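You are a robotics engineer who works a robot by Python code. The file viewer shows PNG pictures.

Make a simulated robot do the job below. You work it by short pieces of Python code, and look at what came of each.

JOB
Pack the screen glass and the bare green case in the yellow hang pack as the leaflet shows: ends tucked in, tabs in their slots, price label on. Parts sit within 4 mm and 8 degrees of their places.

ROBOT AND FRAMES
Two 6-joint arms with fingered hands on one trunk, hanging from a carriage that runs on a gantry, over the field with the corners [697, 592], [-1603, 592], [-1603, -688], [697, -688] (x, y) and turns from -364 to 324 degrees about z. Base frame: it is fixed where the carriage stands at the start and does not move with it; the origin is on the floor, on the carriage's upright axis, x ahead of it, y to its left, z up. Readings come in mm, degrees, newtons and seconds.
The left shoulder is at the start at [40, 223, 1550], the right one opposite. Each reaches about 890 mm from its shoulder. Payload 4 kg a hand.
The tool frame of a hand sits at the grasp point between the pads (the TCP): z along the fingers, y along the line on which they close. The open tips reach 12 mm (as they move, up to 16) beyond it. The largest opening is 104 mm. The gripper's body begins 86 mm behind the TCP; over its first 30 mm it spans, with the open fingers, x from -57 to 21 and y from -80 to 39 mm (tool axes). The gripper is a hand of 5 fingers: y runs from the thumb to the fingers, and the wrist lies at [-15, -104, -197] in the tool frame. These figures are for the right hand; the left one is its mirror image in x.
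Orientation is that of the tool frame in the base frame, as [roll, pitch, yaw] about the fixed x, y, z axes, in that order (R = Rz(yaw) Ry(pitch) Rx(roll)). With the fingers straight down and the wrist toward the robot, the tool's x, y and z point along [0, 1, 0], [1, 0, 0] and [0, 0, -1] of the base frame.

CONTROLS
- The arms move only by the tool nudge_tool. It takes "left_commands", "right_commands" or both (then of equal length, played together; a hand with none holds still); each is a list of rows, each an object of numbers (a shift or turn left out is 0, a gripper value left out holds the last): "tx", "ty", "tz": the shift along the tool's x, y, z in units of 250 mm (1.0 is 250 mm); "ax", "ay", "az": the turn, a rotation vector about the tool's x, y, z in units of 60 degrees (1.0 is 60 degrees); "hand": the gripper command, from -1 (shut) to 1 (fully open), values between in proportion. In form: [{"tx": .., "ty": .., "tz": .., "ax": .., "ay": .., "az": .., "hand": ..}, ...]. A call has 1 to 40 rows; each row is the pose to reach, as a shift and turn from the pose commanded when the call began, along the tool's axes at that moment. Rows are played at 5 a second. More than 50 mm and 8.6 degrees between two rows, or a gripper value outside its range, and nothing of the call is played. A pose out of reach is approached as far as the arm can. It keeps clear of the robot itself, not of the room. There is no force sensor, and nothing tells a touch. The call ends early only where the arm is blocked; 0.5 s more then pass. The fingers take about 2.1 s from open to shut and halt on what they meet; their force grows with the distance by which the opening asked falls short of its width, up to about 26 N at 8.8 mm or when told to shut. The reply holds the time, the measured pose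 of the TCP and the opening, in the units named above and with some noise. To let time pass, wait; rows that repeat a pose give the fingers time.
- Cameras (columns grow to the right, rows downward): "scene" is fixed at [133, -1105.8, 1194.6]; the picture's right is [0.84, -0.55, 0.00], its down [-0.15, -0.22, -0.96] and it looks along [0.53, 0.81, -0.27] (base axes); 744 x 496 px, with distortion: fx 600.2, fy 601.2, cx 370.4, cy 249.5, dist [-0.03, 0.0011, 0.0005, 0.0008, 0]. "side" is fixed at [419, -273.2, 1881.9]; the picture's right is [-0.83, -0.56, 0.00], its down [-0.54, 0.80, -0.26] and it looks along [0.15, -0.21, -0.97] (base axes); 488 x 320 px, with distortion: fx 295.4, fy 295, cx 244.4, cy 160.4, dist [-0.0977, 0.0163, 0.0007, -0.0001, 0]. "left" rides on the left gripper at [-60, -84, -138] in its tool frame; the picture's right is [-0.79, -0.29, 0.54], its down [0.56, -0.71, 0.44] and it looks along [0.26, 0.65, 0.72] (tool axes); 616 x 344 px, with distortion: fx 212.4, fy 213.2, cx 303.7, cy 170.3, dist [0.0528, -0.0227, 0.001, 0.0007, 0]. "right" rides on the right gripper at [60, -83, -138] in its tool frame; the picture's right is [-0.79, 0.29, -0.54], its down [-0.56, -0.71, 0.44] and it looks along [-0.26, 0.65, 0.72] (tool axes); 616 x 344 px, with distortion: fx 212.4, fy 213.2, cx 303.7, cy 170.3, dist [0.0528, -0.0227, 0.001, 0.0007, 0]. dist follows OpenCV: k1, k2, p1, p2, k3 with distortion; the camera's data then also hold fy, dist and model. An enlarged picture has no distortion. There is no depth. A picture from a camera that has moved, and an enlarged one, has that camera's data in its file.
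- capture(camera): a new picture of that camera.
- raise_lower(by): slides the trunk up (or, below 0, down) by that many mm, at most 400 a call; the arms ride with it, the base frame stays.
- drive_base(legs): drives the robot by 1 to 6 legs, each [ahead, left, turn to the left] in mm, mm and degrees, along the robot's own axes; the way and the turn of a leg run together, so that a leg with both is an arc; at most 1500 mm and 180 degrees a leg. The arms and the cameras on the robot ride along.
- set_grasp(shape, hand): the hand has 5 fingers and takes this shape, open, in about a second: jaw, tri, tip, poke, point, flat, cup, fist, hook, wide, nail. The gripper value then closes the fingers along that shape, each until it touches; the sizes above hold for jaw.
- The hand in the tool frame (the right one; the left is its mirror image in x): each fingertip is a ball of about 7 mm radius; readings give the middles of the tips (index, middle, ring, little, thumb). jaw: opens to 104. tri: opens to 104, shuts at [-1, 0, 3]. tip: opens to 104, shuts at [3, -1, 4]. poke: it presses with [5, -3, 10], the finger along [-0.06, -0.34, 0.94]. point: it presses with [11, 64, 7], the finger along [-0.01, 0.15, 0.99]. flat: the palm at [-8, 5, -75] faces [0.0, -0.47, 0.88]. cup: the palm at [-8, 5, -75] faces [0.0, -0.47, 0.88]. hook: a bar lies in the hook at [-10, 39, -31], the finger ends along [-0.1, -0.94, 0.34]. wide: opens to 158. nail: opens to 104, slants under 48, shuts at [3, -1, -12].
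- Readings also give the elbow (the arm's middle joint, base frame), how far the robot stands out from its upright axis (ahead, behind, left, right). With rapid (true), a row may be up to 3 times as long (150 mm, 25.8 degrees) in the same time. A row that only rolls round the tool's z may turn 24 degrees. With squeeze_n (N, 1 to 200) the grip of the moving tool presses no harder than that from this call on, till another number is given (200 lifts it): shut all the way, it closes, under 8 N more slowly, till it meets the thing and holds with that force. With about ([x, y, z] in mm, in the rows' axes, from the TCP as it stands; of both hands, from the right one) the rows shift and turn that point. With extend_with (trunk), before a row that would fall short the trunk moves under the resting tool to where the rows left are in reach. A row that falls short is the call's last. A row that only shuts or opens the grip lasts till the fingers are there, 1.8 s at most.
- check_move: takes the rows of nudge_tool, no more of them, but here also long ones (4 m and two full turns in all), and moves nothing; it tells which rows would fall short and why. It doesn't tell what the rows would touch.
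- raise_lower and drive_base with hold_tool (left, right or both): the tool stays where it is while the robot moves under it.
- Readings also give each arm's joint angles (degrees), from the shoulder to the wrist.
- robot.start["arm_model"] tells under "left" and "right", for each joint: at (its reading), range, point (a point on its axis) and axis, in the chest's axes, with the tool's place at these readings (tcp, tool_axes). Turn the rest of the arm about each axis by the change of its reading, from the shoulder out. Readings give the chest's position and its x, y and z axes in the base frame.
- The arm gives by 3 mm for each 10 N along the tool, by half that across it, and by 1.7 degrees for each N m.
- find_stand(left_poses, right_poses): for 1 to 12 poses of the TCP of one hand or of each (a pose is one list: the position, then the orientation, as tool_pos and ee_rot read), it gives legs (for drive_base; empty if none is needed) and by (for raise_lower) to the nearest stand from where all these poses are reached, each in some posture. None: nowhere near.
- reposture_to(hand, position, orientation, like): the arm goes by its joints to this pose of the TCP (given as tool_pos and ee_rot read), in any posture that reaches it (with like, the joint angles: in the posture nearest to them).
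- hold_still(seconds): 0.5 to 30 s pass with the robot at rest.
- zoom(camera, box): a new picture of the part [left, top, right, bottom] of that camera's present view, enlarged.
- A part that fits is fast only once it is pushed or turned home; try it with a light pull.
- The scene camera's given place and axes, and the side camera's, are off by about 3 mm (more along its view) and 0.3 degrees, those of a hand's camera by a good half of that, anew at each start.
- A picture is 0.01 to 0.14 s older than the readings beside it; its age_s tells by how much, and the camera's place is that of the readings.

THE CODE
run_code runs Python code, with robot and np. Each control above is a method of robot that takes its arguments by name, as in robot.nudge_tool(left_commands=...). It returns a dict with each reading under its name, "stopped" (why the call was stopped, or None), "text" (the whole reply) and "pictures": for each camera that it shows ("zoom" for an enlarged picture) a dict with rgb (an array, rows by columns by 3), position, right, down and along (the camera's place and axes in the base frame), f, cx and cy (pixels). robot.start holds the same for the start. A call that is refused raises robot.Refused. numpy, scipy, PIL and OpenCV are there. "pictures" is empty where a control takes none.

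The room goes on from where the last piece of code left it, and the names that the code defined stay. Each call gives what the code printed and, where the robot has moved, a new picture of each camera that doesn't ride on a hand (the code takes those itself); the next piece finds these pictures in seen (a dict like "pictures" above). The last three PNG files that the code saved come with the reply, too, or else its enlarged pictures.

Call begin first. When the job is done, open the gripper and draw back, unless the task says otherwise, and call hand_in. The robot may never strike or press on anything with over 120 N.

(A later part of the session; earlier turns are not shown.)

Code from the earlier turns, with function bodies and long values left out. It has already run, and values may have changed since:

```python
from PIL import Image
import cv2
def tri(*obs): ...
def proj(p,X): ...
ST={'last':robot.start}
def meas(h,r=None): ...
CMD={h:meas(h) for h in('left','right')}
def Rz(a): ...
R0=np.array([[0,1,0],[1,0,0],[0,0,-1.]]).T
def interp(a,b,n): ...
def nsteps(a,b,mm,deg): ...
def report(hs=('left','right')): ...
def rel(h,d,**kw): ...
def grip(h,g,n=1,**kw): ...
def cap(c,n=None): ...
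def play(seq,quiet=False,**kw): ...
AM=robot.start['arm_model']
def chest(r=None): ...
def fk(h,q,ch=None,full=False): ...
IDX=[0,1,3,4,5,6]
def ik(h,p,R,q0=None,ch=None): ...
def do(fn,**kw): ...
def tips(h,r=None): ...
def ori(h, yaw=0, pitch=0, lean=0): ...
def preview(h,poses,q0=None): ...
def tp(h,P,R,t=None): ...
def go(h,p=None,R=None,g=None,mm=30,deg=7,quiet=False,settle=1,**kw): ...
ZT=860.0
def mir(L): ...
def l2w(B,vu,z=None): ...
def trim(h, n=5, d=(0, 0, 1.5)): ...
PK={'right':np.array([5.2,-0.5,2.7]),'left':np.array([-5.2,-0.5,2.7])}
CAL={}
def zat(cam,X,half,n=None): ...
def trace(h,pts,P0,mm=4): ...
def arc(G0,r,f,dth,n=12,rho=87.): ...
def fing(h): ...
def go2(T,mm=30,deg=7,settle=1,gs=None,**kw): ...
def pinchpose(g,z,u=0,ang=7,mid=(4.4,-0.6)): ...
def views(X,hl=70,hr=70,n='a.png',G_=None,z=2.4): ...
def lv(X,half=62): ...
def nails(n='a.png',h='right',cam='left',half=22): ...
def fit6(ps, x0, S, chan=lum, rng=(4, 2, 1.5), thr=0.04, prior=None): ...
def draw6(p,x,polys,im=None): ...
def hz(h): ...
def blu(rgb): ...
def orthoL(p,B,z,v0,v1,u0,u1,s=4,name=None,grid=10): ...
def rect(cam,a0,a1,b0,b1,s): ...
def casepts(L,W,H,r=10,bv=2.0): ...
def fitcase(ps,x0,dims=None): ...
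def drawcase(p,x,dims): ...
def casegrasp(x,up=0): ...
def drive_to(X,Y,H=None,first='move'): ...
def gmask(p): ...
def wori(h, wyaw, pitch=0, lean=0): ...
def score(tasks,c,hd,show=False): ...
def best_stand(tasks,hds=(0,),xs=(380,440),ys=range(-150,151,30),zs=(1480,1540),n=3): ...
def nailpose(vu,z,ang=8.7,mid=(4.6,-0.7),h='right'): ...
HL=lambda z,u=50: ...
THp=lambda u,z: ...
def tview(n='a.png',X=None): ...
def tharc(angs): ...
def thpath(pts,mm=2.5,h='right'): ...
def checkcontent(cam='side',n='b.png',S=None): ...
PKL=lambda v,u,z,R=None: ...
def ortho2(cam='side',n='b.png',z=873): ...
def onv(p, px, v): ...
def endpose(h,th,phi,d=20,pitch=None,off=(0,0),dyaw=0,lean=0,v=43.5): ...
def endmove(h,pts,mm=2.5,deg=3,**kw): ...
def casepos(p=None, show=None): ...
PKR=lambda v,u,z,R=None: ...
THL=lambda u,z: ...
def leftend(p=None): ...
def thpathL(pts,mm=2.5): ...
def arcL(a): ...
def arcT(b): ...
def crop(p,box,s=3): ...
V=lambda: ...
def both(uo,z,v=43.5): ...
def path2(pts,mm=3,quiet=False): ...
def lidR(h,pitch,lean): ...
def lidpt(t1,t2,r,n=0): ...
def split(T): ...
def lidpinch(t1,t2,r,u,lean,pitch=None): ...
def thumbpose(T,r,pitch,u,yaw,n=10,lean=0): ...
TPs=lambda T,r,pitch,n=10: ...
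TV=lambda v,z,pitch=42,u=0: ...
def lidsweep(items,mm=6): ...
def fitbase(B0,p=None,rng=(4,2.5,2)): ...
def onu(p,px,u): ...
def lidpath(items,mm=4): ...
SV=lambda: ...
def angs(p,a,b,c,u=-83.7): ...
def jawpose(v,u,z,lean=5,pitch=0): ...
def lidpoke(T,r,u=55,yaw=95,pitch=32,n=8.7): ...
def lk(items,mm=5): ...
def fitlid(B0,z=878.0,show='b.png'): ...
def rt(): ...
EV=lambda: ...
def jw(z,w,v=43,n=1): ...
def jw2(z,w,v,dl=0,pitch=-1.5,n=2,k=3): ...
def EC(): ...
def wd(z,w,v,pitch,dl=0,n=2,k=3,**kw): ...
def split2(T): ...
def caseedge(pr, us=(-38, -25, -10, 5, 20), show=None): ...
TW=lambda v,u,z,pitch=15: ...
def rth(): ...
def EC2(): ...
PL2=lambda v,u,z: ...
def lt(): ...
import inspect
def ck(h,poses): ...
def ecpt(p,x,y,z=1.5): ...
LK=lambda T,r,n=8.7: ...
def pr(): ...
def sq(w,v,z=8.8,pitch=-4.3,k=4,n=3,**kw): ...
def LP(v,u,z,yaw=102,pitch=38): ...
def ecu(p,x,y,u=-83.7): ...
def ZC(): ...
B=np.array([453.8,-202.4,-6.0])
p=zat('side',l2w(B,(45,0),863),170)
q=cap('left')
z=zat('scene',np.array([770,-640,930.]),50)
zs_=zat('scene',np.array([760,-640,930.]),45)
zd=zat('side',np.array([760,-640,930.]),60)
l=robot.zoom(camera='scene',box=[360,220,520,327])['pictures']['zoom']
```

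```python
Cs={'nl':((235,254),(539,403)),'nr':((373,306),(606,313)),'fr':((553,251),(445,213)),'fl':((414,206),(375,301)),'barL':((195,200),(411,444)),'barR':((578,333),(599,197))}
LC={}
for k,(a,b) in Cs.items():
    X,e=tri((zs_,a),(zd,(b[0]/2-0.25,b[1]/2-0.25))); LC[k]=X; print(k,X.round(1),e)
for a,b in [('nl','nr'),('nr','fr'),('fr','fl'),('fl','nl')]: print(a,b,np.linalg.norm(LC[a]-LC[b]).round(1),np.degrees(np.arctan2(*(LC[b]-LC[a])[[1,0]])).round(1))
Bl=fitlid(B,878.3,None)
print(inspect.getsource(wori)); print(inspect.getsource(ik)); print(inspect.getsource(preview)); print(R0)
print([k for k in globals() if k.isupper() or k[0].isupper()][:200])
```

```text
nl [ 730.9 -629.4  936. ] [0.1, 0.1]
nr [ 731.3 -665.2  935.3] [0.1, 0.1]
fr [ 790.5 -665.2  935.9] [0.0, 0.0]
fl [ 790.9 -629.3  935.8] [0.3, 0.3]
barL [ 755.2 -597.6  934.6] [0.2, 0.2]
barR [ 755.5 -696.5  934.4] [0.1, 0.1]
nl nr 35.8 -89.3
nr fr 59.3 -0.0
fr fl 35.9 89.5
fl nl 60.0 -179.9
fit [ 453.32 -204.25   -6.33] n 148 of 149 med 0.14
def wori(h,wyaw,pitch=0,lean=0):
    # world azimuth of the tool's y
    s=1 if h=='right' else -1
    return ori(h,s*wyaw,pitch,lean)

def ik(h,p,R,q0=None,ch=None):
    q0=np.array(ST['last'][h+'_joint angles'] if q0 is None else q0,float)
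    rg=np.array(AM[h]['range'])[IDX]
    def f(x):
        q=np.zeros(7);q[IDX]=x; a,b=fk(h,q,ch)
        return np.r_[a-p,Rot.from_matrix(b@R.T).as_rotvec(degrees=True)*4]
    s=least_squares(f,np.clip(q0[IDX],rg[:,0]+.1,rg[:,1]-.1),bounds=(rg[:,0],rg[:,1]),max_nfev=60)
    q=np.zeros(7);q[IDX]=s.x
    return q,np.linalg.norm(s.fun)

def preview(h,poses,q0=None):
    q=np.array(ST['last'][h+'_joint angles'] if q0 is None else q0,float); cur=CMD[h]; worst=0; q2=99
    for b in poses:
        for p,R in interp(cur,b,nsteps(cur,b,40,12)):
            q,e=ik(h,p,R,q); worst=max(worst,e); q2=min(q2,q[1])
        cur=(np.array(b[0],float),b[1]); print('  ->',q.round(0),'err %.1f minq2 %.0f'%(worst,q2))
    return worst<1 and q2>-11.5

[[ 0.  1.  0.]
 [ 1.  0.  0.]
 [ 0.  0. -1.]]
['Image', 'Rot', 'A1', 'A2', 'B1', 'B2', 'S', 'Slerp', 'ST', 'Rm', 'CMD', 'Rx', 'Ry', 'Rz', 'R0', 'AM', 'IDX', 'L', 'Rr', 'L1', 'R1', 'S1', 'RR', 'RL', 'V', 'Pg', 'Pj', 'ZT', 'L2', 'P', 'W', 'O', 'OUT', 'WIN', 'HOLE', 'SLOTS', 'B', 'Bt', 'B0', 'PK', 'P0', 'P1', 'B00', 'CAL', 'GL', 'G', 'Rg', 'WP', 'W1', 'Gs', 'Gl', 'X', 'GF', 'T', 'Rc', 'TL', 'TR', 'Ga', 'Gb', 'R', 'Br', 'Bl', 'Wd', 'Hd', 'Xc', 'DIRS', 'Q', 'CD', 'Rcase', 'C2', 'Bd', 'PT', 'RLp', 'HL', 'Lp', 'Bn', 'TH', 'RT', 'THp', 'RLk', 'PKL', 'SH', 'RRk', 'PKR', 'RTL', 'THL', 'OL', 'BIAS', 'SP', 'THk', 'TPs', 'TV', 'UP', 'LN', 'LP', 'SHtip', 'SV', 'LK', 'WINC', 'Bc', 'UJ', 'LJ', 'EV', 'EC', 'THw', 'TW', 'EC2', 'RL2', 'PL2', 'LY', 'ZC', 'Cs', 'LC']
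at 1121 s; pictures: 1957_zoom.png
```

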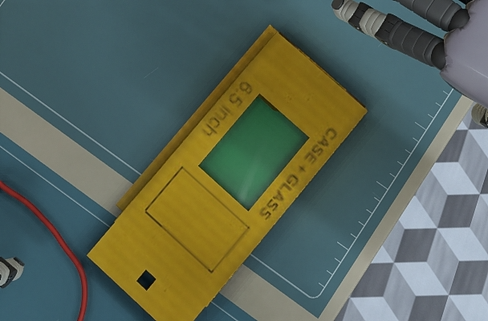

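```python
print(np.array(AM['right']['range']), IDX)
Rpick=ori('right',180,-90); print(Rpick.round(2))
Ppick=np.array([736,-647.3,935.8])
def ikm(h,p,R,c,hd):
    ch=(np.array(c,float),Rz(hd)); out=[]
    for q5,q6,q7 in [(35,-55,-50),(120,-55,-50),(-35,55,50),(-120,55,0),(35,-55,110),(0,50,120),(120,40,0),(-60,-50,-120),(60,50,-120),(150,-40,60)]:
        q,e=ik(h,p,R,[0,10,0,85,q5,q6,q7],ch)
        if e<0.5 and not any(np.abs(q-o).max()<3 for o in out): out.append(q)
    return [q[IDX].round(0).astype(int).tolist() for q in out]
for c,hd in [((200,-420,1450),0),((200,-550,1450),0),((250,-300,1450),-30),((250,-420,1520),0),((300,-650,1450),40)]:
    print('pick',c,hd,ikm('right',Ppick,Rpick,c,hd))
Pl=l2w(Bl,(66,53),ZT+18.3+25); Rpl=Rz(Bl[2])@ori('right',0,-62)
for c,hd in [((250,50,1550),0),((350,50,1600),0),((300,-150,1550),20),((330,-500,1500),60),((300,-350,1550),45),((400,-550,1500),80)]:
    print('place',c,hd,ikm('right',Pl,Rpl,c,hd))
```

```text
[[ -66.  170.]
 [ -23.  147.]
 [   0.    0.]
 [   2.  144.]
 [-164.  164.]
 [-115.  115.]
 [-172.  172.]] [0, 1, 3, 4, 5, 6]
[[-0. -0.  1.]
 [-1.  0. -0.]
 [ 0. -1. -0.]]
pick (200, -420, 1450) 0 []
pick (200, -550, 1450) 0 []
pick (250, -300, 1450) -30 [[8, -4, 66, -139, 32, -58], [7, -17, 78, 16, -40, 137]]
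pick (250, -420, 1520) 0 [[-10, -9, 77, -18, -14, -171]]
pick (300, -650, 1450) 40 [[-30, -19, 94, -80, -34, -98], [-31, -9, 115, 131, 45, 56]]
place (250, 50, 1550) 0 [[7, -6, 66, -2, -97, 8]]
place (350, 50, 1600) 0 [[-6, -6, 69, -3, -88, 8]]
place (300, -150, 1550) 20 [[-7, -18, 79, -6, -94, 28]]
place (330, -500, 1500) 60 [[10, -20, 70, 4, -89, 71], [11, -5, 65, -162, 86, -115]]
place (300, -350, 1550) 45 [[1, -19, 72, 1, -88, 54]]
place (400, -550, 1500) 80 [[4, -14, 81, 11, -86, 87], [5, 2, 72, -153, 80, -99]]
at 1121 s; pictures: none, as the robot has not moved
```

```python
def sc(tasks,c,hd,show=False):
    ch=(np.array(c,float),Rz(hd)); m=99; out=[]
    for h,p,R,q0 in tasks:
        q,e=ik(h,np.array(p,float),R,q0,ch)
        s=min(q[1]+11,(abs(q[5])-12)/2,(q[3]-22)/2,(138-q[3])/2,(113-abs(q[5]))/2,(65-q[1])/2,(170-abs(q[6]))/2,(160-abs(q[4]))/2) if e<0.5 else -20-e
        m=min(m,s); out.append((h,q[IDX].round(0).astype(int).tolist()))
    if show: print(np.round(c),hd,round(m,1),out)
    return m
qp=[7,-5,0,78,16,-40,137]
tk=[('right',Ppick,Rpick,qp),('right',Ppick+[-70,0,0],Rpick,qp),('right',Ppick+[-50,0,60],Rpick,qp)]
res=[]
for hd in (-15,-30,-45):
    for x in (150,220,290):
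        for y in (-350,-280,-210,-140):
            for z in (1450,1520,1590):
                res.append((sc(tk,(x,y,z),hd),(x,y,z),hd))
res.sort(key=lambda r:-r[0])
for r in res[:6]: sc(tk,r[1],r[2],True)
B=Bl.copy()
tl=[('right',Pl,Rpl,[7,-6,0,66,-2,-97,8]),('right',Pl+[30,0,30],Rpl,[7,-6,0,66,-2,-97,8]),('left',*LP(17,56,26,102,40),[10,-9,0,52,80,-65,-116]),('left',*LP(60,56,22,102,40),[10,-9,0,52,80,-65,-116])]
res=[]
for hd in (0,-15,-30):
    for x in (200,260,320):
        for y in (-40,0,40,80,120):
            for z in (1490,1540,1590):
                res.append((sc(tl,(x,y,z),hd),(x,y,z),hd))
res.sort(key=lambda r:-r[0])
for r in res[:6]: sc(tl,r[1],r[2],True)
```

```text
[ 290 -140 1450] -30 13.7 [('right', [15, 3, 71, 40, -44, 132]), ('right', [4, 9, 84, 44, -46, 134]), ('right', [6, 8, 93, 37, -53, 143])]
[ 290 -140 1520] -30 11.0 [('right', [22, 4, 50, 54, -34, 114]), ('right', [9, 8, 67, 55, -37, 119]), ('right', [8, 7, 79, 44, -44, 132])]
[ 220 -140 1450] -30 10.6 [('right', [28, 0, 52, 39, -38, 128]), ('right', [15, 3, 71, 40, -44, 132]), ('right', [16, 2, 80, 33, -52, 140])]
[ 290 -210 1520] -30 8.0 [('right', [13, -3, 62, 41, -33, 123]), ('right', [2, 1, 76, 43, -37, 124]), ('right', [1, -1, 87, 33, -45, 135])]
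[ 150 -140 1450] -15 7.9 [('right', [27, 10, 52, 43, -32, 138]), ('right', [12, 14, 71, 41, -36, 145]), ('right', [13, 14, 80, 34, -44, 154])]
[ 220 -140 1520] -15 7.5 [('right', [20, 13, 50, 59, -27, 123]), ('right', [5, 17, 67, 56, -28, 131]), ('right', [4, 17, 79, 43, -34, 147])]
[ 260  -40 1540] 0 -5.6 [('right', [5, -16, 67, -11, -97, 12]), ('right', [9, -16, 68, -11, -102, 12]), ('left', [-1, -17, 58, 58, -85, -121]), ('left', [10, -16, 44, 61, -81, -124])]
[ 200  -40 1490] 0 -6.8 [('right', [13, -16, 66, -10, -105, 13]), ('right', [18, -16, 66, -10, -109, 14]), ('left', [2, -18, 66, 57, -90, -111]), ('left', [12, -16, 53, 60, -86, -113])]
[ 260   40 1540] -15 -7.1 [('right', [15, -17, 52, -17, -93, 2]), ('right', [18, -18, 53, -17, -98, 3]), ('left', [-3, -17, 60, 65, -73, -119]), ('left', [6, -15, 50, 69, -71, -121])]
[ 320  -40 1540] 0 -7.7 [('right', [-5, -18, 77, -15, -97, 10]), ('right', [-2, -19, 80, -15, -103, 10]), ('left', [-11, -18, 67, 56, -86, -122]), ('left', [-3, -17, 59, 58, -84, -122])]
[ 200   40 1490] -15 -7.9 [('right', [23, -18, 49, -16, -99, 4]), ('right', [28, -19, 47, -15, -102, 5]), ('left', [-1, -17, 70, 62, -77, -107]), ('left', [8, -15, 60, 66, -76, -109])]
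[ 320   40 1540] -15 -8.9 [('right', [3, -18, 67, -19, -96, -1]), ('right', [7, -19, 68, -20, -101, -2]), ('left', [-12, -20, 67, 62, -73, -121]), ('left', [-4, -18, 60, 65, -72, -120])]
at 1121 s; pictures: none, as the robot has not moved
```

```python
res=[]
for az in (0,30,60):
  tl=[('right',Pl,Rpl,[4,-14,0,81,11,-86,70]),('right',Pl+[30,0,30],Rpl,[4,-14,0,81,11,-86,70]),('left',*LP(17,56,26,az,28),[10,0,0,70,40,-65,-60]),('left',*LP(60,56,22,az,28),[10,0,0,70,40,-65,-60])]
  for hd in (30,50,70):
    for d in (230,300,370):
        for l in (-60,-20,20,60):
            for z in (1500,1570):
                c=np.r_[np.array([520,-165])-(Rz(hd)@[d,l,0])[:2],z]; res.append((sc(tl,c,hd),c,hd,az,tl))
res.sort(key=lambda r:-r[0])
for r in res[:8]: print(r[3],end=' '); sc(r[4],r[1],r[2],True)
```

```text
30 [ 236. -410. 1570.] 50 -0.2 [('right', [16, -11, 51, 11, -80, 58]), ('right', [17, -9, 57, 13, -87, 58]), ('left', [6, -8, 56, 64, -66, -110]), ('left', [14, -11, 43, 64, -62, -114])]
0 [ 337. -492. 1570.] 70 -0.9 [('right', [7, -11, 64, 14, -77, 74]), ('right', [7, -8, 72, 17, -84, 75]), ('left', [3, -8, 61, 66, -59, -107]), ('left', [7, -12, 53, 65, -55, -109])]
30 [ 361. -426. 1570.] 70 -1.4 [('right', [-5, -12, 78, 12, -79, 73]), ('right', [-5, -9, 85, 15, -86, 74]), ('left', [9, -9, 52, 56, -81, -118]), ('left', [14, -12, 42, 55, -76, -120])]
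30 [ 281. -356. 1570.] 50 -2.0 [('right', [3, -13, 68, 8, -84, 57]), ('right', [3, -11, 74, 10, -91, 57]), ('left', [-7, -9, 70, 62, -68, -109]), ('left', [-1, -12, 62, 60, -65, -111])]
30 [ 170. -298. 1570.] 30 -2.0 [('right', [27, -13, 31, 6, -78, 42]), ('right', [29, -12, 37, 7, -84, 42]), ('left', [-7, -11, 71, 66, -50, -104]), ('left', [0, -13, 61, 66, -47, -106])]
30 [ 337. -492. 1500.] 70 -2.5 [('right', [3, -13, 83, 11, -91, 77]), ('right', [4, -10, 88, 15, -97, 79]), ('left', [13, -10, 62, 55, -89, -106]), ('left', [17, -13, 54, 52, -84, -107])]
0 [ 361. -426. 1570.] 70 -2.5 [('right', [-5, -12, 78, 12, -79, 73]), ('right', [-5, -9, 85, 15, -86, 74]), ('left', [-9, -9, 73, 65, -60, -107]), ('left', [-6, -14, 68, 62, -57, -108])]
60 [ 236. -410. 1500.] 50 -2.5 [('right', [11, -13, 72, 8, -96, 60]), ('right', [13, -11, 76, 11, -101, 61]), ('left', [16, -11, 56, 51, -95, -111]), ('left', [25, -14, 40, 50, -88, -115])]
at 1121 s; pictures: none, as the robot has not moved
```

```python
from scipy.optimize import minimize
def TLK(az,pit=42,lean=0):
    Rl=ori('left',az,pit,lean); f=lambda v,z: tp('left',l2w(B,(v,54),ZT+z),Rl,PK['left'])
    return [('right',Pl,Rpl,[4,-14,0,81,11,-86,70]),('right',Pl+[25,0,25],Rpl,[4,-14,0,81,11,-86,70]),('left',*f(17,26),[10,0,0,70,60,-65,-100]),('left',*f(10,60),[10,0,0,70,60,-65,-100]),('left',*f(45,22),[10,0,0,70,60,-65,-100])]
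for hd,az,c in [(50,30,(236,-410,1550)),(70,0,(337,-492,1550)),(35,45,(220,-300,1540))]:
    f=lambda x:-sc(TLK(x[4]),x[:3],x[3])
    x0=np.r_[c,hd,az].astype(float); sim=np.vstack([x0]+[x0+np.eye(5)[i]*[30,30,-30,8,10][i] for i in range(5)])
    s=minimize(f,x0,method='Nelder-Mead',options=dict(initial_simplex=sim,maxfev=90)); print(s.x.round(),end=' '); sc(TLK(s.x[4]),s.x[:3],s.x[3],True)
```

```text
[ 236. -396. 1553.   54.   26.] [ 236. -396. 1553.] 54.004814968257115 2.9 [('right', [9, -8, 65, 14, -87, 60]), ('right', [10, -6, 69, 16, -92, 61]), ('left', [9, -7, 45, 82, -71, -124]), ('left', [1, -7, 64, 78, -73, -113]), ('left', [18, -8, 28, 85, -68, -132])]
[ 346. -487. 1569.   76.   -9.] [ 346. -487. 1569.] 75.75488281767485 3.5 [('right', [2, -7, 72, 18, -78, 78]), ('right', [1, -5, 78, 20, -83, 79]), ('left', [8, -6, 42, 93, -61, -130]), ('left', [-1, -6, 63, 85, -62, -116]), ('left', [14, -8, 29, 96, -60, -137])]
[ 218. -279. 1573.   39.   38.] [ 218. -279. 1573.] 39.226076538129035 1.9 [('right', [7, -9, 62, 9, -87, 46]), ('right', [9, -8, 66, 11, -92, 47]), ('left', [1, -8, 49, 83, -68, -129]), ('left', [-7, -9, 67, 78, -70, -118]), ('left', [9, -9, 36, 85, -66, -134])]
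at 1121 s; pictures: none, as the robot has not moved
```

```python
c,Rc=chest(); hd=-30.3
PLpark=np.r_[(c+Rz(hd)@[140,330,0])[:2],1000]; RLpark=Rz(hd)@ori('left',20,10)
print(PLpark, preview('left',[(CMD['left'][0]+[-20,30,60],CMD['left'][1]),(PLpark,RLpark)]))
print(ck('left',[(CMD['left'][0]+[-20,30,60],CMD['left'][1]),(PLpark,RLpark)]))
report()
```

```text
-> [ -2.  -0.   0.  97.  61. -68. -62.] err 0.0 minq2 -1
  -> [-66.  31.   0. 123.  13.  -8.   2.] err 13.9 minq2 -1
[ 438.37  333.79 1000.  ] False
left hand would fall short: row 2 (row 2: joint 1 at its end (1 is at the shoulder); short by 19.0 mm and 2.0 degrees; the last pose is in reach with 
left pos [586.9 -67.3 929.7] rpy [151.9  10.9   2.3] err [ 0.74 -1.42 -1.88] [-0.09 -0.1   0.32] w 0.3 q [  7.  -2.   0.  76.  64. -62. -74.]
right pos [ 433.3 -330.7 1010.2] rpy [149.8  -8.5  88.2] err [0.52 0.36 0.2 ] [-0.14  0.18  0.09] w 109.3 q [-11.  19.   0. 103.  66. -36. -43.]
at 1121 s; pictures: scene, side
```

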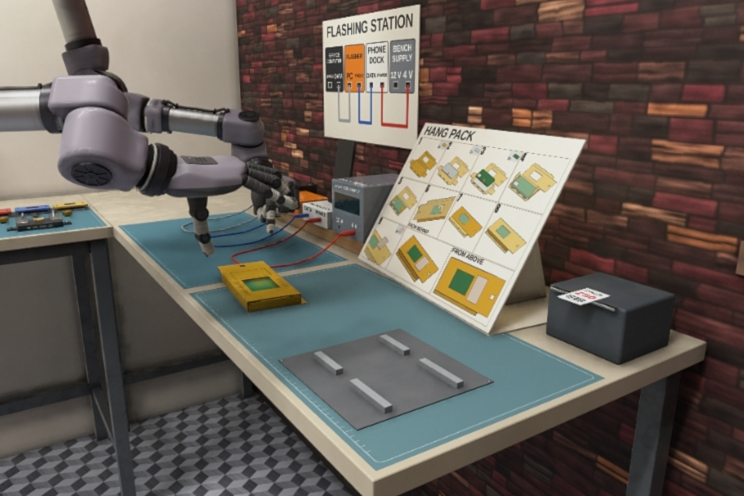

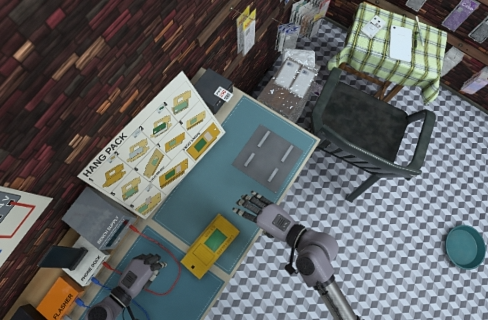

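```python
PLpark=np.r_[(c+Rz(hd)@[220,290,0])[:2],1030]; RLpark=Rz(hd)@ori('left',55,5)
path=[(CMD['left'][0]+[-20,30,70],CMD['left'][1]),(PLpark,RLpark)]
print(PLpark, preview('left',path)); t=ck('left',path); print(t)
sc(tk,(225,-150,1480),-30,True)
if t.startswith('every'):
    for b in path: go('left',*b,quiet=True)
    do('set_grasp',shape='tri',hand='right')
    go('right',CMD['right'][0]+[0,0,40],quiet=True)
    drive_to(225,-150)
    do('raise_lower',by=1480-chest()[0][2])
    report()
    path=[(np.array([540,-600,1010.]),ori('right',-60,0)),(np.array([560,-630,1000.]),ori('right',-120,-35)),(np.array([620,-647,980.]),ori('right',-180,-70)),(np.array([660,-647,950.]),Rpick)]
    print(preview('right',path)); print(ck('right',path))
```

```text
-> [ -3.  -0.   0.  99.  60. -69. -60.] err 0.0 minq2 -1
  -> [-51.  52.   0. 133.  56. -34. -36.] err 0.0 minq2 -1
[ 487.26  258.89 1030.  ] True
every row is in reach
[ 225 -150 1480] -30 10.4 [('right', [29, -1, 45, 44, -34, 121]), ('right', [15, 3, 66, 43, -40, 127]), ('right', [15, 1, 76, 34, -48, 137])]
base [219.6, -151.9, -30.0] chest [224.7, -149.8, 1517.9]
base [219.8, -152.4, -30.0] chest [224.0, -150.4, 1481.8]
left pos [557.2 -11.7 992.7] rpy [175.1   0.1   4.9] err [0. 0. 0.] [0. 0. 0.] w 0.3 q [-52.  52.   0. 133.  56. -35. -36.]
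right pos [ 507.8 -603.  1010.8] rpy [149.8  -8.5  88.4] err [0. 0. 0.] [0. 0. 0.] w 101.2 q [-12.  21.   0. 110.  61. -37. -34.]
  -> [  5. -16.   0.  97. -34. -69.  29.] err 0.0 minq2 -16
  -> [  24.   -1.    0.   79.   -3. -103.   90.] err 0.0 minq2 -16
  -> [ 12.   2.   0.  86.  19. -69. 148.] err 0.0 minq2 -16
  -> [ 13.   3.   0.  71.  41. -42. 130.] err 0.0 minq2 -16
False
right hand would fall short: row 1, 2 (row 1: the arm would meet the robot's body; short by 7.0 mm and 15.0 degrees; another posture of the arm reache
at 1130 s; pictures: scene, side
```

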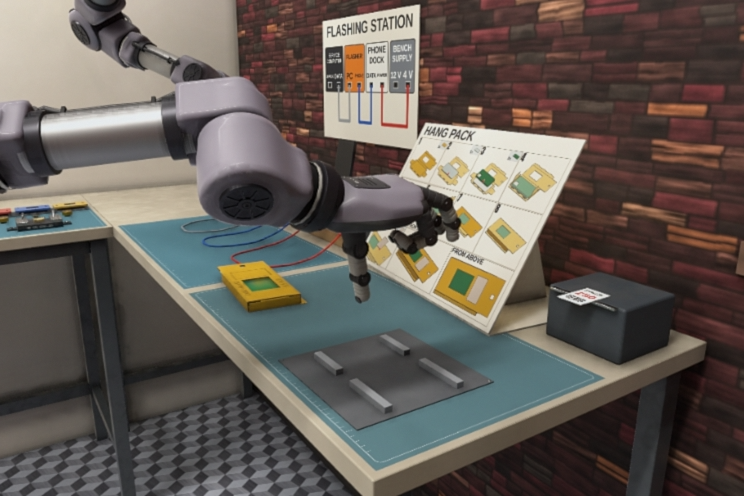

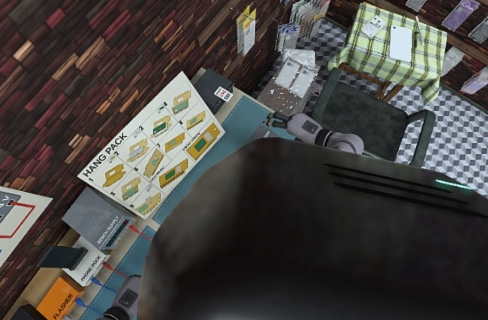

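```python
def jpath(h,qa,qb,n):
    qa=np.array(qa,float); qb=np.array(qb,float); return [fk(h,qa+(qb-qa)*t,None) for t in np.linspace(0,1,n+1)[1:]]
qa=np.array(ST['last']['right_joint angles'])
qb,e=ik('right',np.array([610,-647,1000.]),Rpick,[5,8,0,90,41,-50,135]); print(qb.round(),e)
path=jpath('right',qa,qb,8)
for p_,R_ in path: print(p_.round(), 'cam',(p_+R_@[60,-83,-138]).round(),'z',R_[:,2].round(2))
print(ck('right',path))
```

```text
[  4.   7.   0.  91.  39. -50. 139.] 2.704964891073032e-11
[ 517. -597. 1010.] cam [ 388. -556. 1117.] z [ 0.51  0.31 -0.8 ]
[ 530. -594. 1012.] cam [ 411. -571. 1134.] z [ 0.55  0.48 -0.69]
[ 545. -596. 1015.] cam [ 432. -595. 1145.] z [ 0.62  0.58 -0.53]
[ 560. -602. 1018.] cam [ 449. -623. 1148.] z [ 0.72  0.6  -0.36]
[ 575. -612. 1019.] cam [ 463. -652. 1142.] z [ 0.82  0.54 -0.19]
[ 589. -623. 1016.] cam [ 470. -678. 1128.] z [ 0.91  0.4  -0.07]
[ 601. -636. 1010.] cam [ 473. -697. 1107.] z [ 0.98  0.22 -0.  ]
[ 610. -647. 1000.] cam [ 472. -707. 1083.] z [ 1. -0.  0.]
every row is in reach
at 1130 s; pictures: scene, side
```

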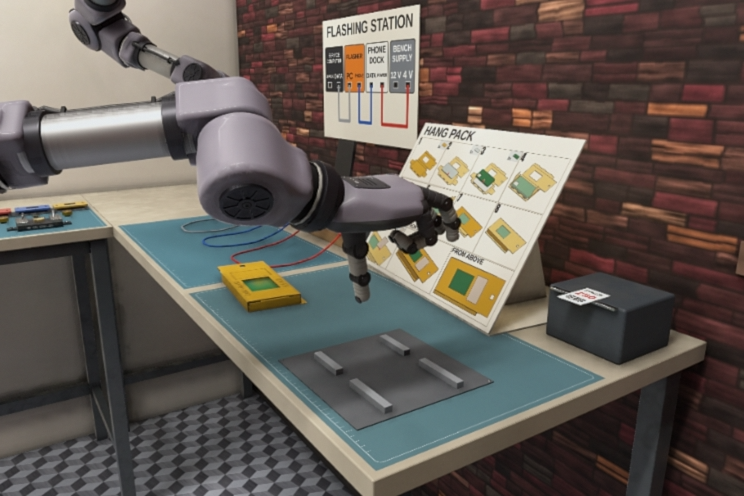

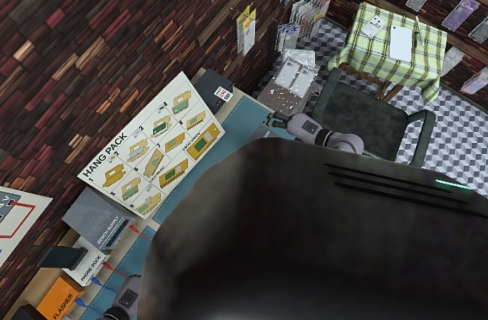

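```python
def gopath(h,path,g=None,mm=30,deg=7,**kw):
    cur=CMD[h]; seq=[]
    for b in path:
        b=(np.array(b[0],float),b[1]); seq+=interp(cur,b,nsteps(cur,b,mm,deg)); cur=b
    seq+=[seq[-1]]
    return play({h:[(a,c,g) for a,c in seq]},**kw)
gopath('right',path,g=-0.3,quiet=True)
grip('right',-1,n=2,quiet=True); print(np.array(ST['last']['right_fingertips']),ST['last']['right_grip_width'])
for g in (-0.85,-0.7,-0.55):
    grip('right',g,n=2,quiet=True); print(g,np.array(ST['last']['right_fingertips']).tolist(),ST['last']['right_grip_width'])
trim('right',6); report(['right'])
p=cap('right'); Image.fromarray(p['rgb']).save('a.png')
```

```text
[[  6.6   3.9   3.1]
 [ -9.5   1.2   3.1]
 [-26.   -7.  -56.2]
 [-41.7 -10.6 -63.2]
 [  0.3  -4.5   3.3]] 0.0
-0.85 [[5.7, 10.9, 4.1], [-9.9, 11.2, 4.0], [-26.3, -7.2, -54.5], [-42.0, -10.3, -61.8], [0.2, -12.5, 2.4]] 7.1
-0.7 [[6.9, 14.7, 3.5], [-9.5, 14.5, 4.3], [-26.3, -7.2, -54.5], [-42.0, -10.3, -61.8], [0.0, -16.3, 3.1]] 15.1
-0.55 [[7.2, 19.6, 4.4], [-9.5, 19.2, 3.6], [-26.3, -7.2, -54.5], [-42.0, -10.3, -61.8], [0.0, -20.3, 3.6]] 22.3
trim right [-1.15  1.38  0.85] sd [0.69 0.67 1.08] [ 0.05 -0.07  0.03]
right pos [ 607.9 -645.9 1001. ] rpy [-89.9   0.1 -90. ] err [-0.95 -0.28  0.15] [ 0.05 -0.03 -0.03] w 22.3 q [  3.   7.   0.  91.  39. -50. 140.]
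at 1146 s; pictures: scene, side, a.png
```

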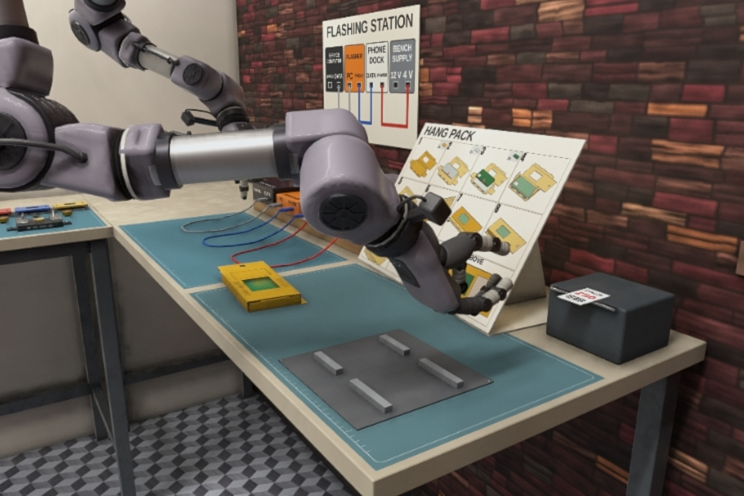

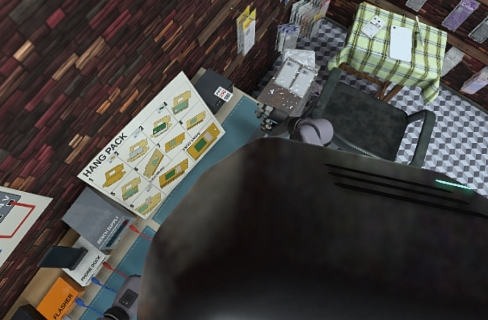

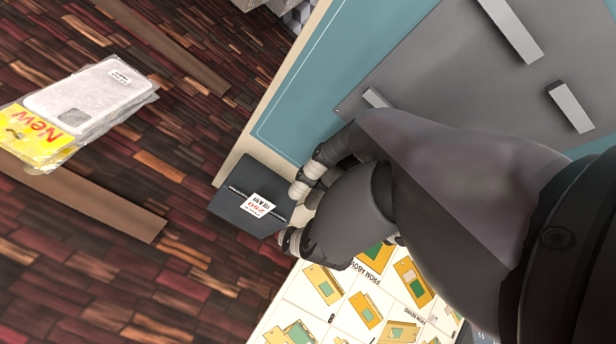

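```python
go('right',[660,-648.3,945],Rpick,quiet=True,mm=20)
go('right',[700,-648.3,935.2],Rpick,quiet=True,mm=10,settle=2); report(['right']); print(tips('right').round(1))
z1=zat('scene',np.array([735,-647,935.]),45); 
ph=robot.zoom(camera='right',box=[190,120,360,300])['pictures']['zoom']
def mark(p,Xs,col=(255,0,255)):
    im=p['rgb'].copy()
    for uv in proj(p,np.array(Xs,float)): cv2.drawMarker(im,(int(round(uv[0])),int(round(uv[1]))),col,0,9,1)
    return im
pts=[LC[k] for k in ('nl','nr','fr','fl')]+list(tips('right')[[0,1,4]])
Image.fromarray(mark(z1,pts)).save('a.png'); im=mark(ph,pts); Image.fromarray(im).resize((im.shape[1]*2,im.shape[0]*2),Image.BICUBIC).save('b.png'); print(ph['rgb'].shape)
```

```text
right pos [ 699.8 -647.7  935.5] rpy [-89.9   0.1 -89.9] err [-0.2  0.6  0.3] [ 0.1 -0.1  0.1] w 22.3 q [ 22.   1.   0.  57.  43. -37. 125.]
[[ 704.2 -654.9  915.9]
 [ 703.4 -638.2  916.3]
 [ 645.2 -621.5  942.7]
 [ 637.9 -605.8  945.8]
 [ 703.4 -647.7  955.8]]
(346, 616, 3)
at 1149 s; pictures: scene, side, a.png, b.png
```

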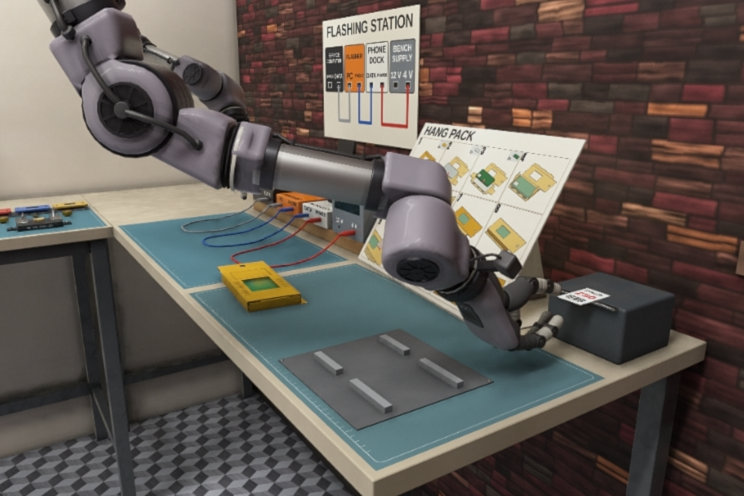

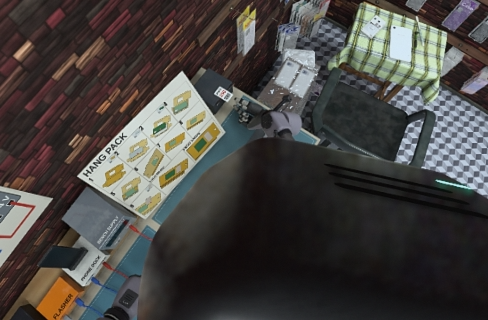

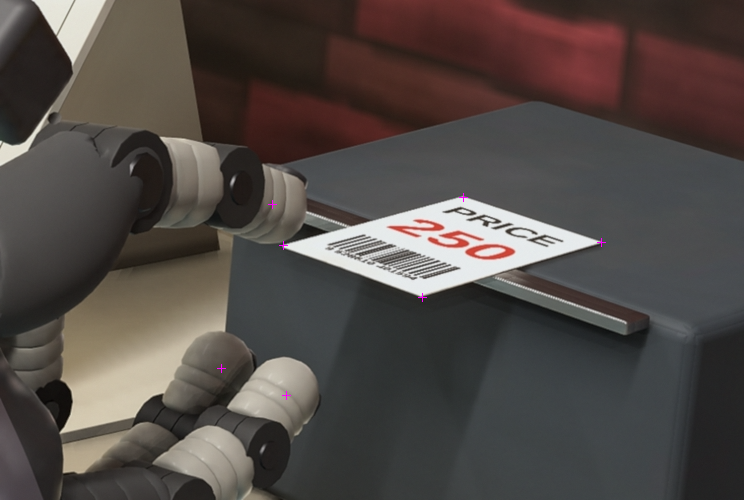

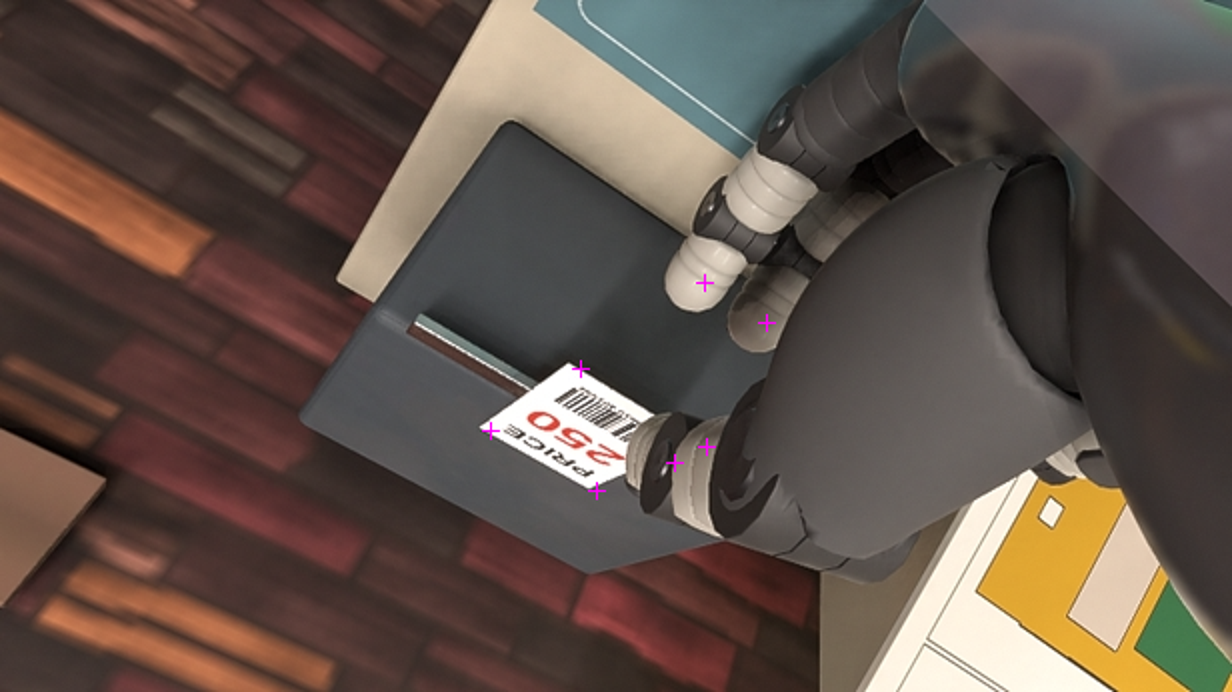

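```python
go('right',[735.5,-649.2,935.2],Rpick,quiet=True,mm=8,settle=1)
grip('right',-0.8,n=2,quiet=True); report(['right']); print(tips('right').round(1))
z1=zat('scene',np.array([745,-647,935.]),30); 
ph=robot.zoom(camera='right',box=[210,150,340,270])['pictures']['zoom']
pts=[LC[k] for k in ('nl','nr','fr','fl')]+list(tips('right')[[0,1,4]])
Image.fromarray(mark(z1,pts)).save('a.png'); im=mark(ph,pts); Image.fromarray(im).resize((im.shape[1]*2,im.shape[0]*2),Image.BICUBIC).save('b.png')
```

```text
right pos [ 735.9 -650.   933.9] rpy [-89.9   0.1 -90. ] err [ 0.4 -0.8 -1.3] [ 0.1 -0.1 -0. ] w 9.5 q [ 30.  -0.   0.  43.  46. -33. 120.]
[[ 739.7 -657.4  922. ]
 [ 740.3 -640.2  921.4]
 [ 680.3 -624.8  940.3]
 [ 674.  -607.5  943. ]
 [ 739.3 -649.7  946.3]]
at 1152 s; pictures: scene, side, a.png, b.png
```

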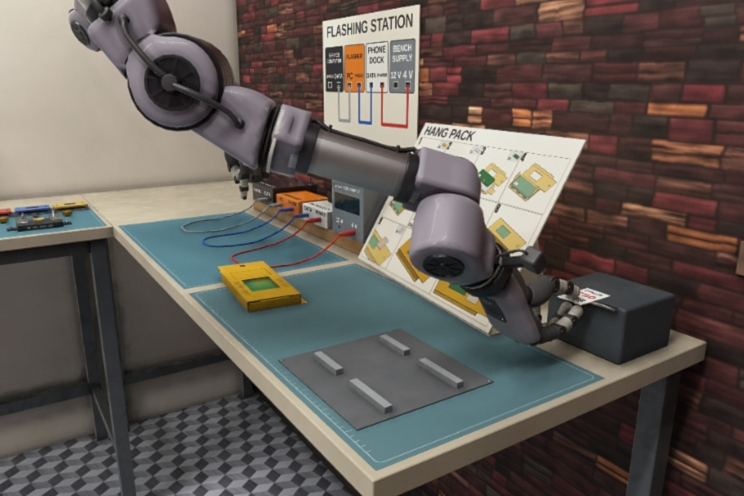

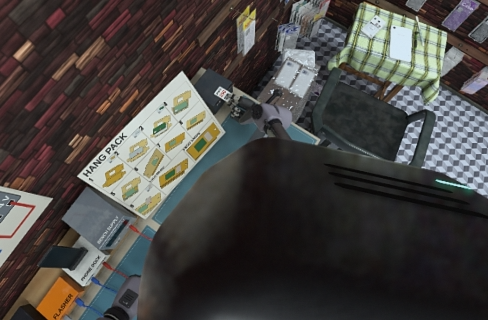

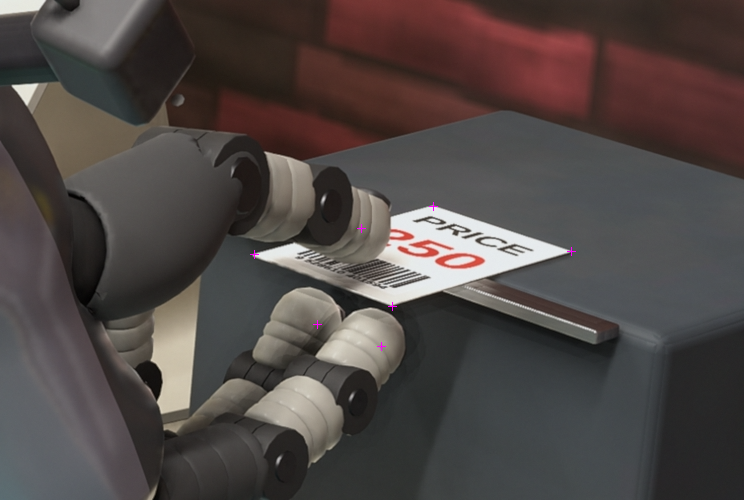

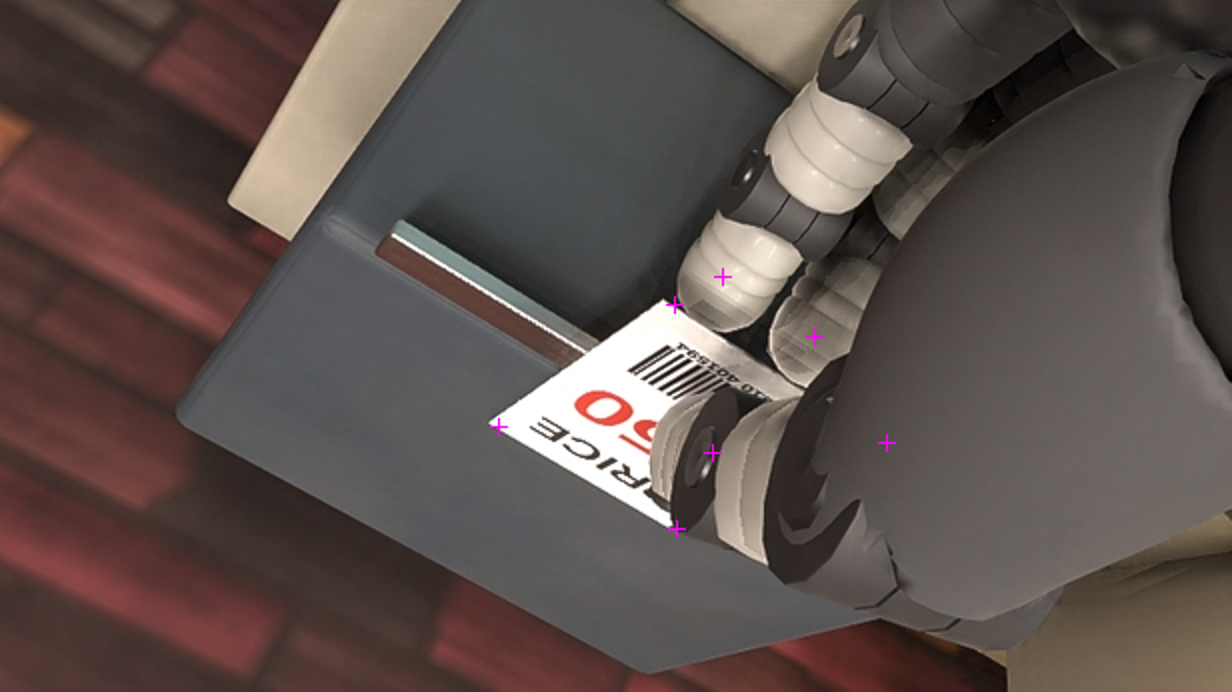

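```python
grip('right',-1,n=3,quiet=True,squeeze_n=10); report(['right']); print(np.array(ST['last']['right_fingertips']))
z1=zat('scene',np.array([745,-647,935.]),30); 
ph=robot.zoom(camera='right',box=[210,150,340,270])['pictures']['zoom']
pts=[LC[k] for k in ('nl','nr','fr','fl')]
Image.fromarray(mark(z1,pts)).save('a.png'); im=mark(ph,pts); Image.fromarray(im).resize((im.shape[1]*2,im.shape[0]*2),Image.BICUBIC).save('b.png')
```

```text
right pos [ 735.8 -650.5  934.4] rpy [-89.9   0.  -89.9] err [ 0.3 -1.3 -0.8] [ 0.  -0.1  0.1] w 0.1 q [ 30.  -0.   0.  43.  46. -33. 120.]
[[  6.    4.5   4.8]
 [-10.2   5.1   3.3]
 [-26.2  -7.1 -59.1]
 [-41.5  -8.7 -65.2]
 [ -0.5  -5.8   1.8]]
at 1153 s; pictures: scene, side, a.png, b.png
```

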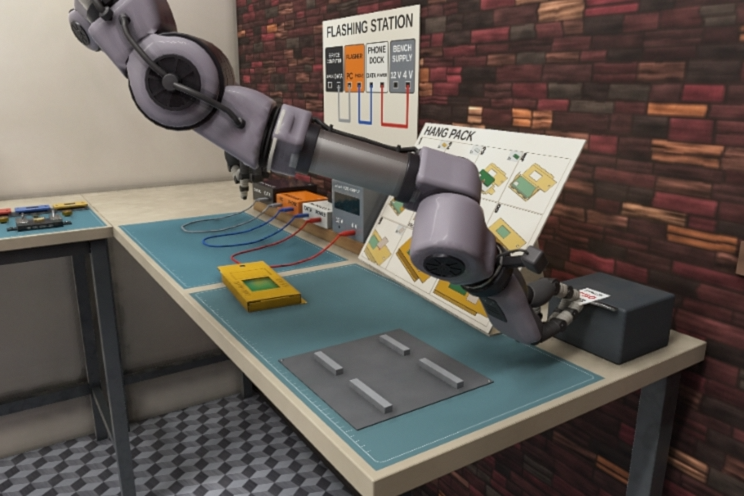

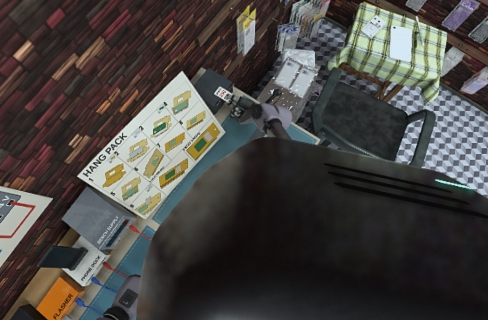

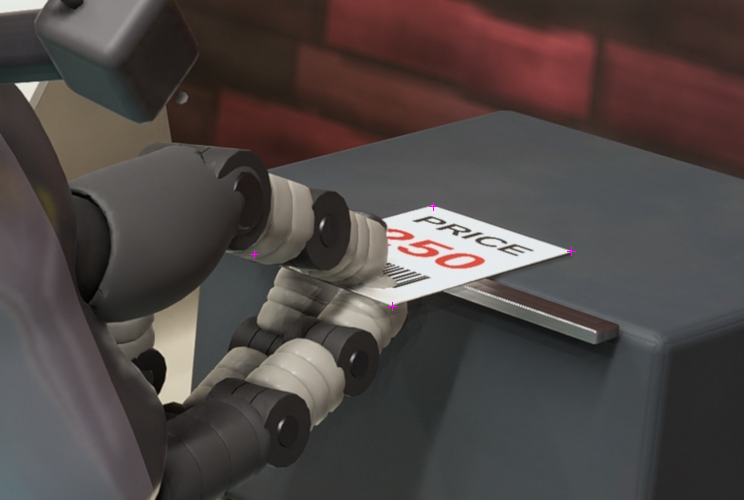

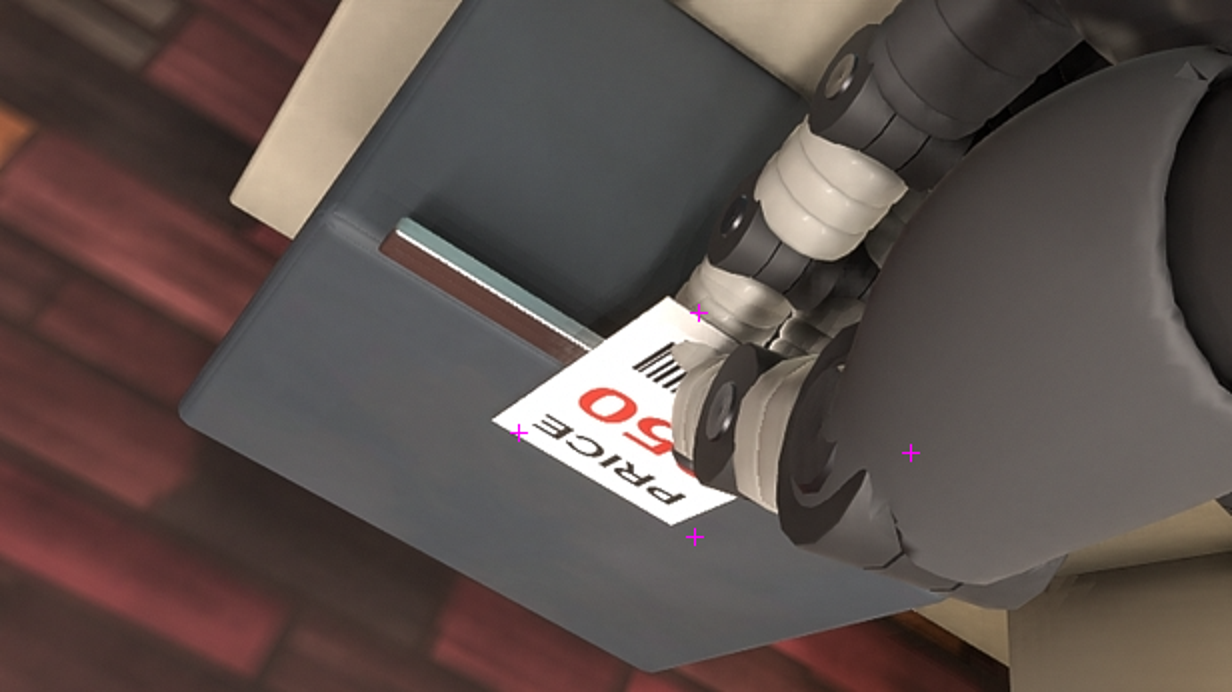

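```python
rel('right',[-2,0,4],quiet=True,mm=1.5) if False else go('right',CMD['right'][0]+[-3,0,4],quiet=True,mm=1.5)
z1=zat('scene',np.array([745,-647,935.]),30); Image.fromarray(mark(z1,pts)).save('a.png')
report(['right']); print(np.array(ST['last']['right_fingertips'])[[0,1,4]])
```

```text
right pos [ 732.5 -650.1  939.4] rpy [-90.    0.  -90.1] err [ 0.  -0.9  0.2] [-0.  -0.  -0.1] w 0.1 q [ 29.  -0.   0.  46.  44. -34. 122.]
[[ 5.9  3.8  4.1]
 [-9.7  3.9  2.6]
 [-0.6 -6.   2.4]]
at 1154 s; pictures: scene, side, a.png
```

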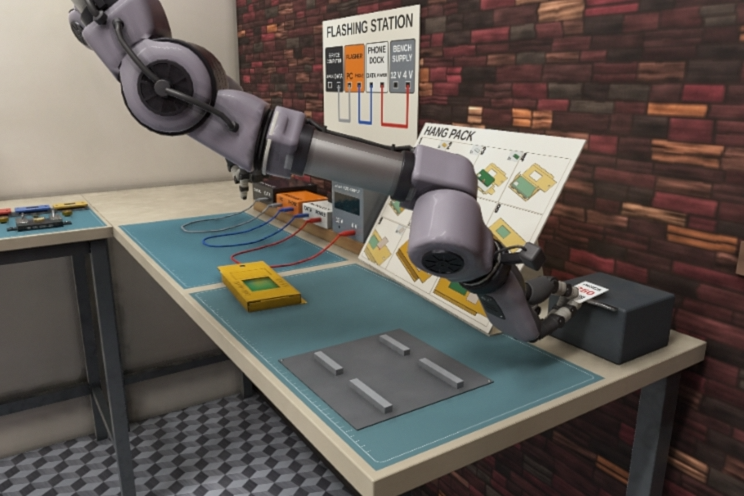

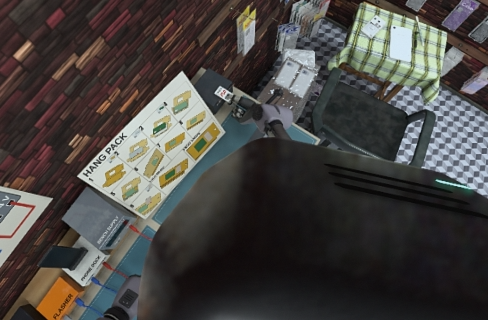

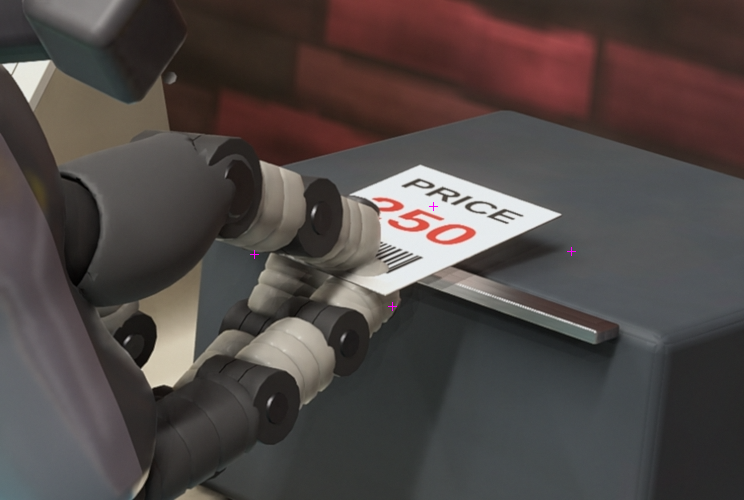

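```python
go('right',CMD['right'][0]+[-12,0,14],quiet=True,mm=5)
go('right',[660,-647,985],Rpick,quiet=True,mm=15,settle=2)
P_,R_=meas('right')
z1=zat('scene',P_+R_@[0,0,25],30); Image.fromarray(z1['rgb']).save('a.png')
ph=robot.zoom(camera='right',box=[210,150,340,270])['pictures']['zoom']; Image.fromarray(ph['rgb']).resize((1232,692),Image.BICUBIC).save('b.png')
report(['right']); print(np.array(ST['last']['right_fingertips'])[[0,1,4]])
```

```text
right pos [ 660.3 -647.1  984.9] rpy [-89.9   0.1 -90. ] err [ 0.3 -0.1 -0.1] [ 0.1 -0.1 -0. ] w 0.1 q [ 12.   3.   0.  79.  37. -47. 136.]
[[  5.9   3.8   4.1]
 [-10.1   4.6   4.6]
 [ -0.6  -6.    2.4]]
at 1157 s; pictures: scene, side, a.png, b.png
```

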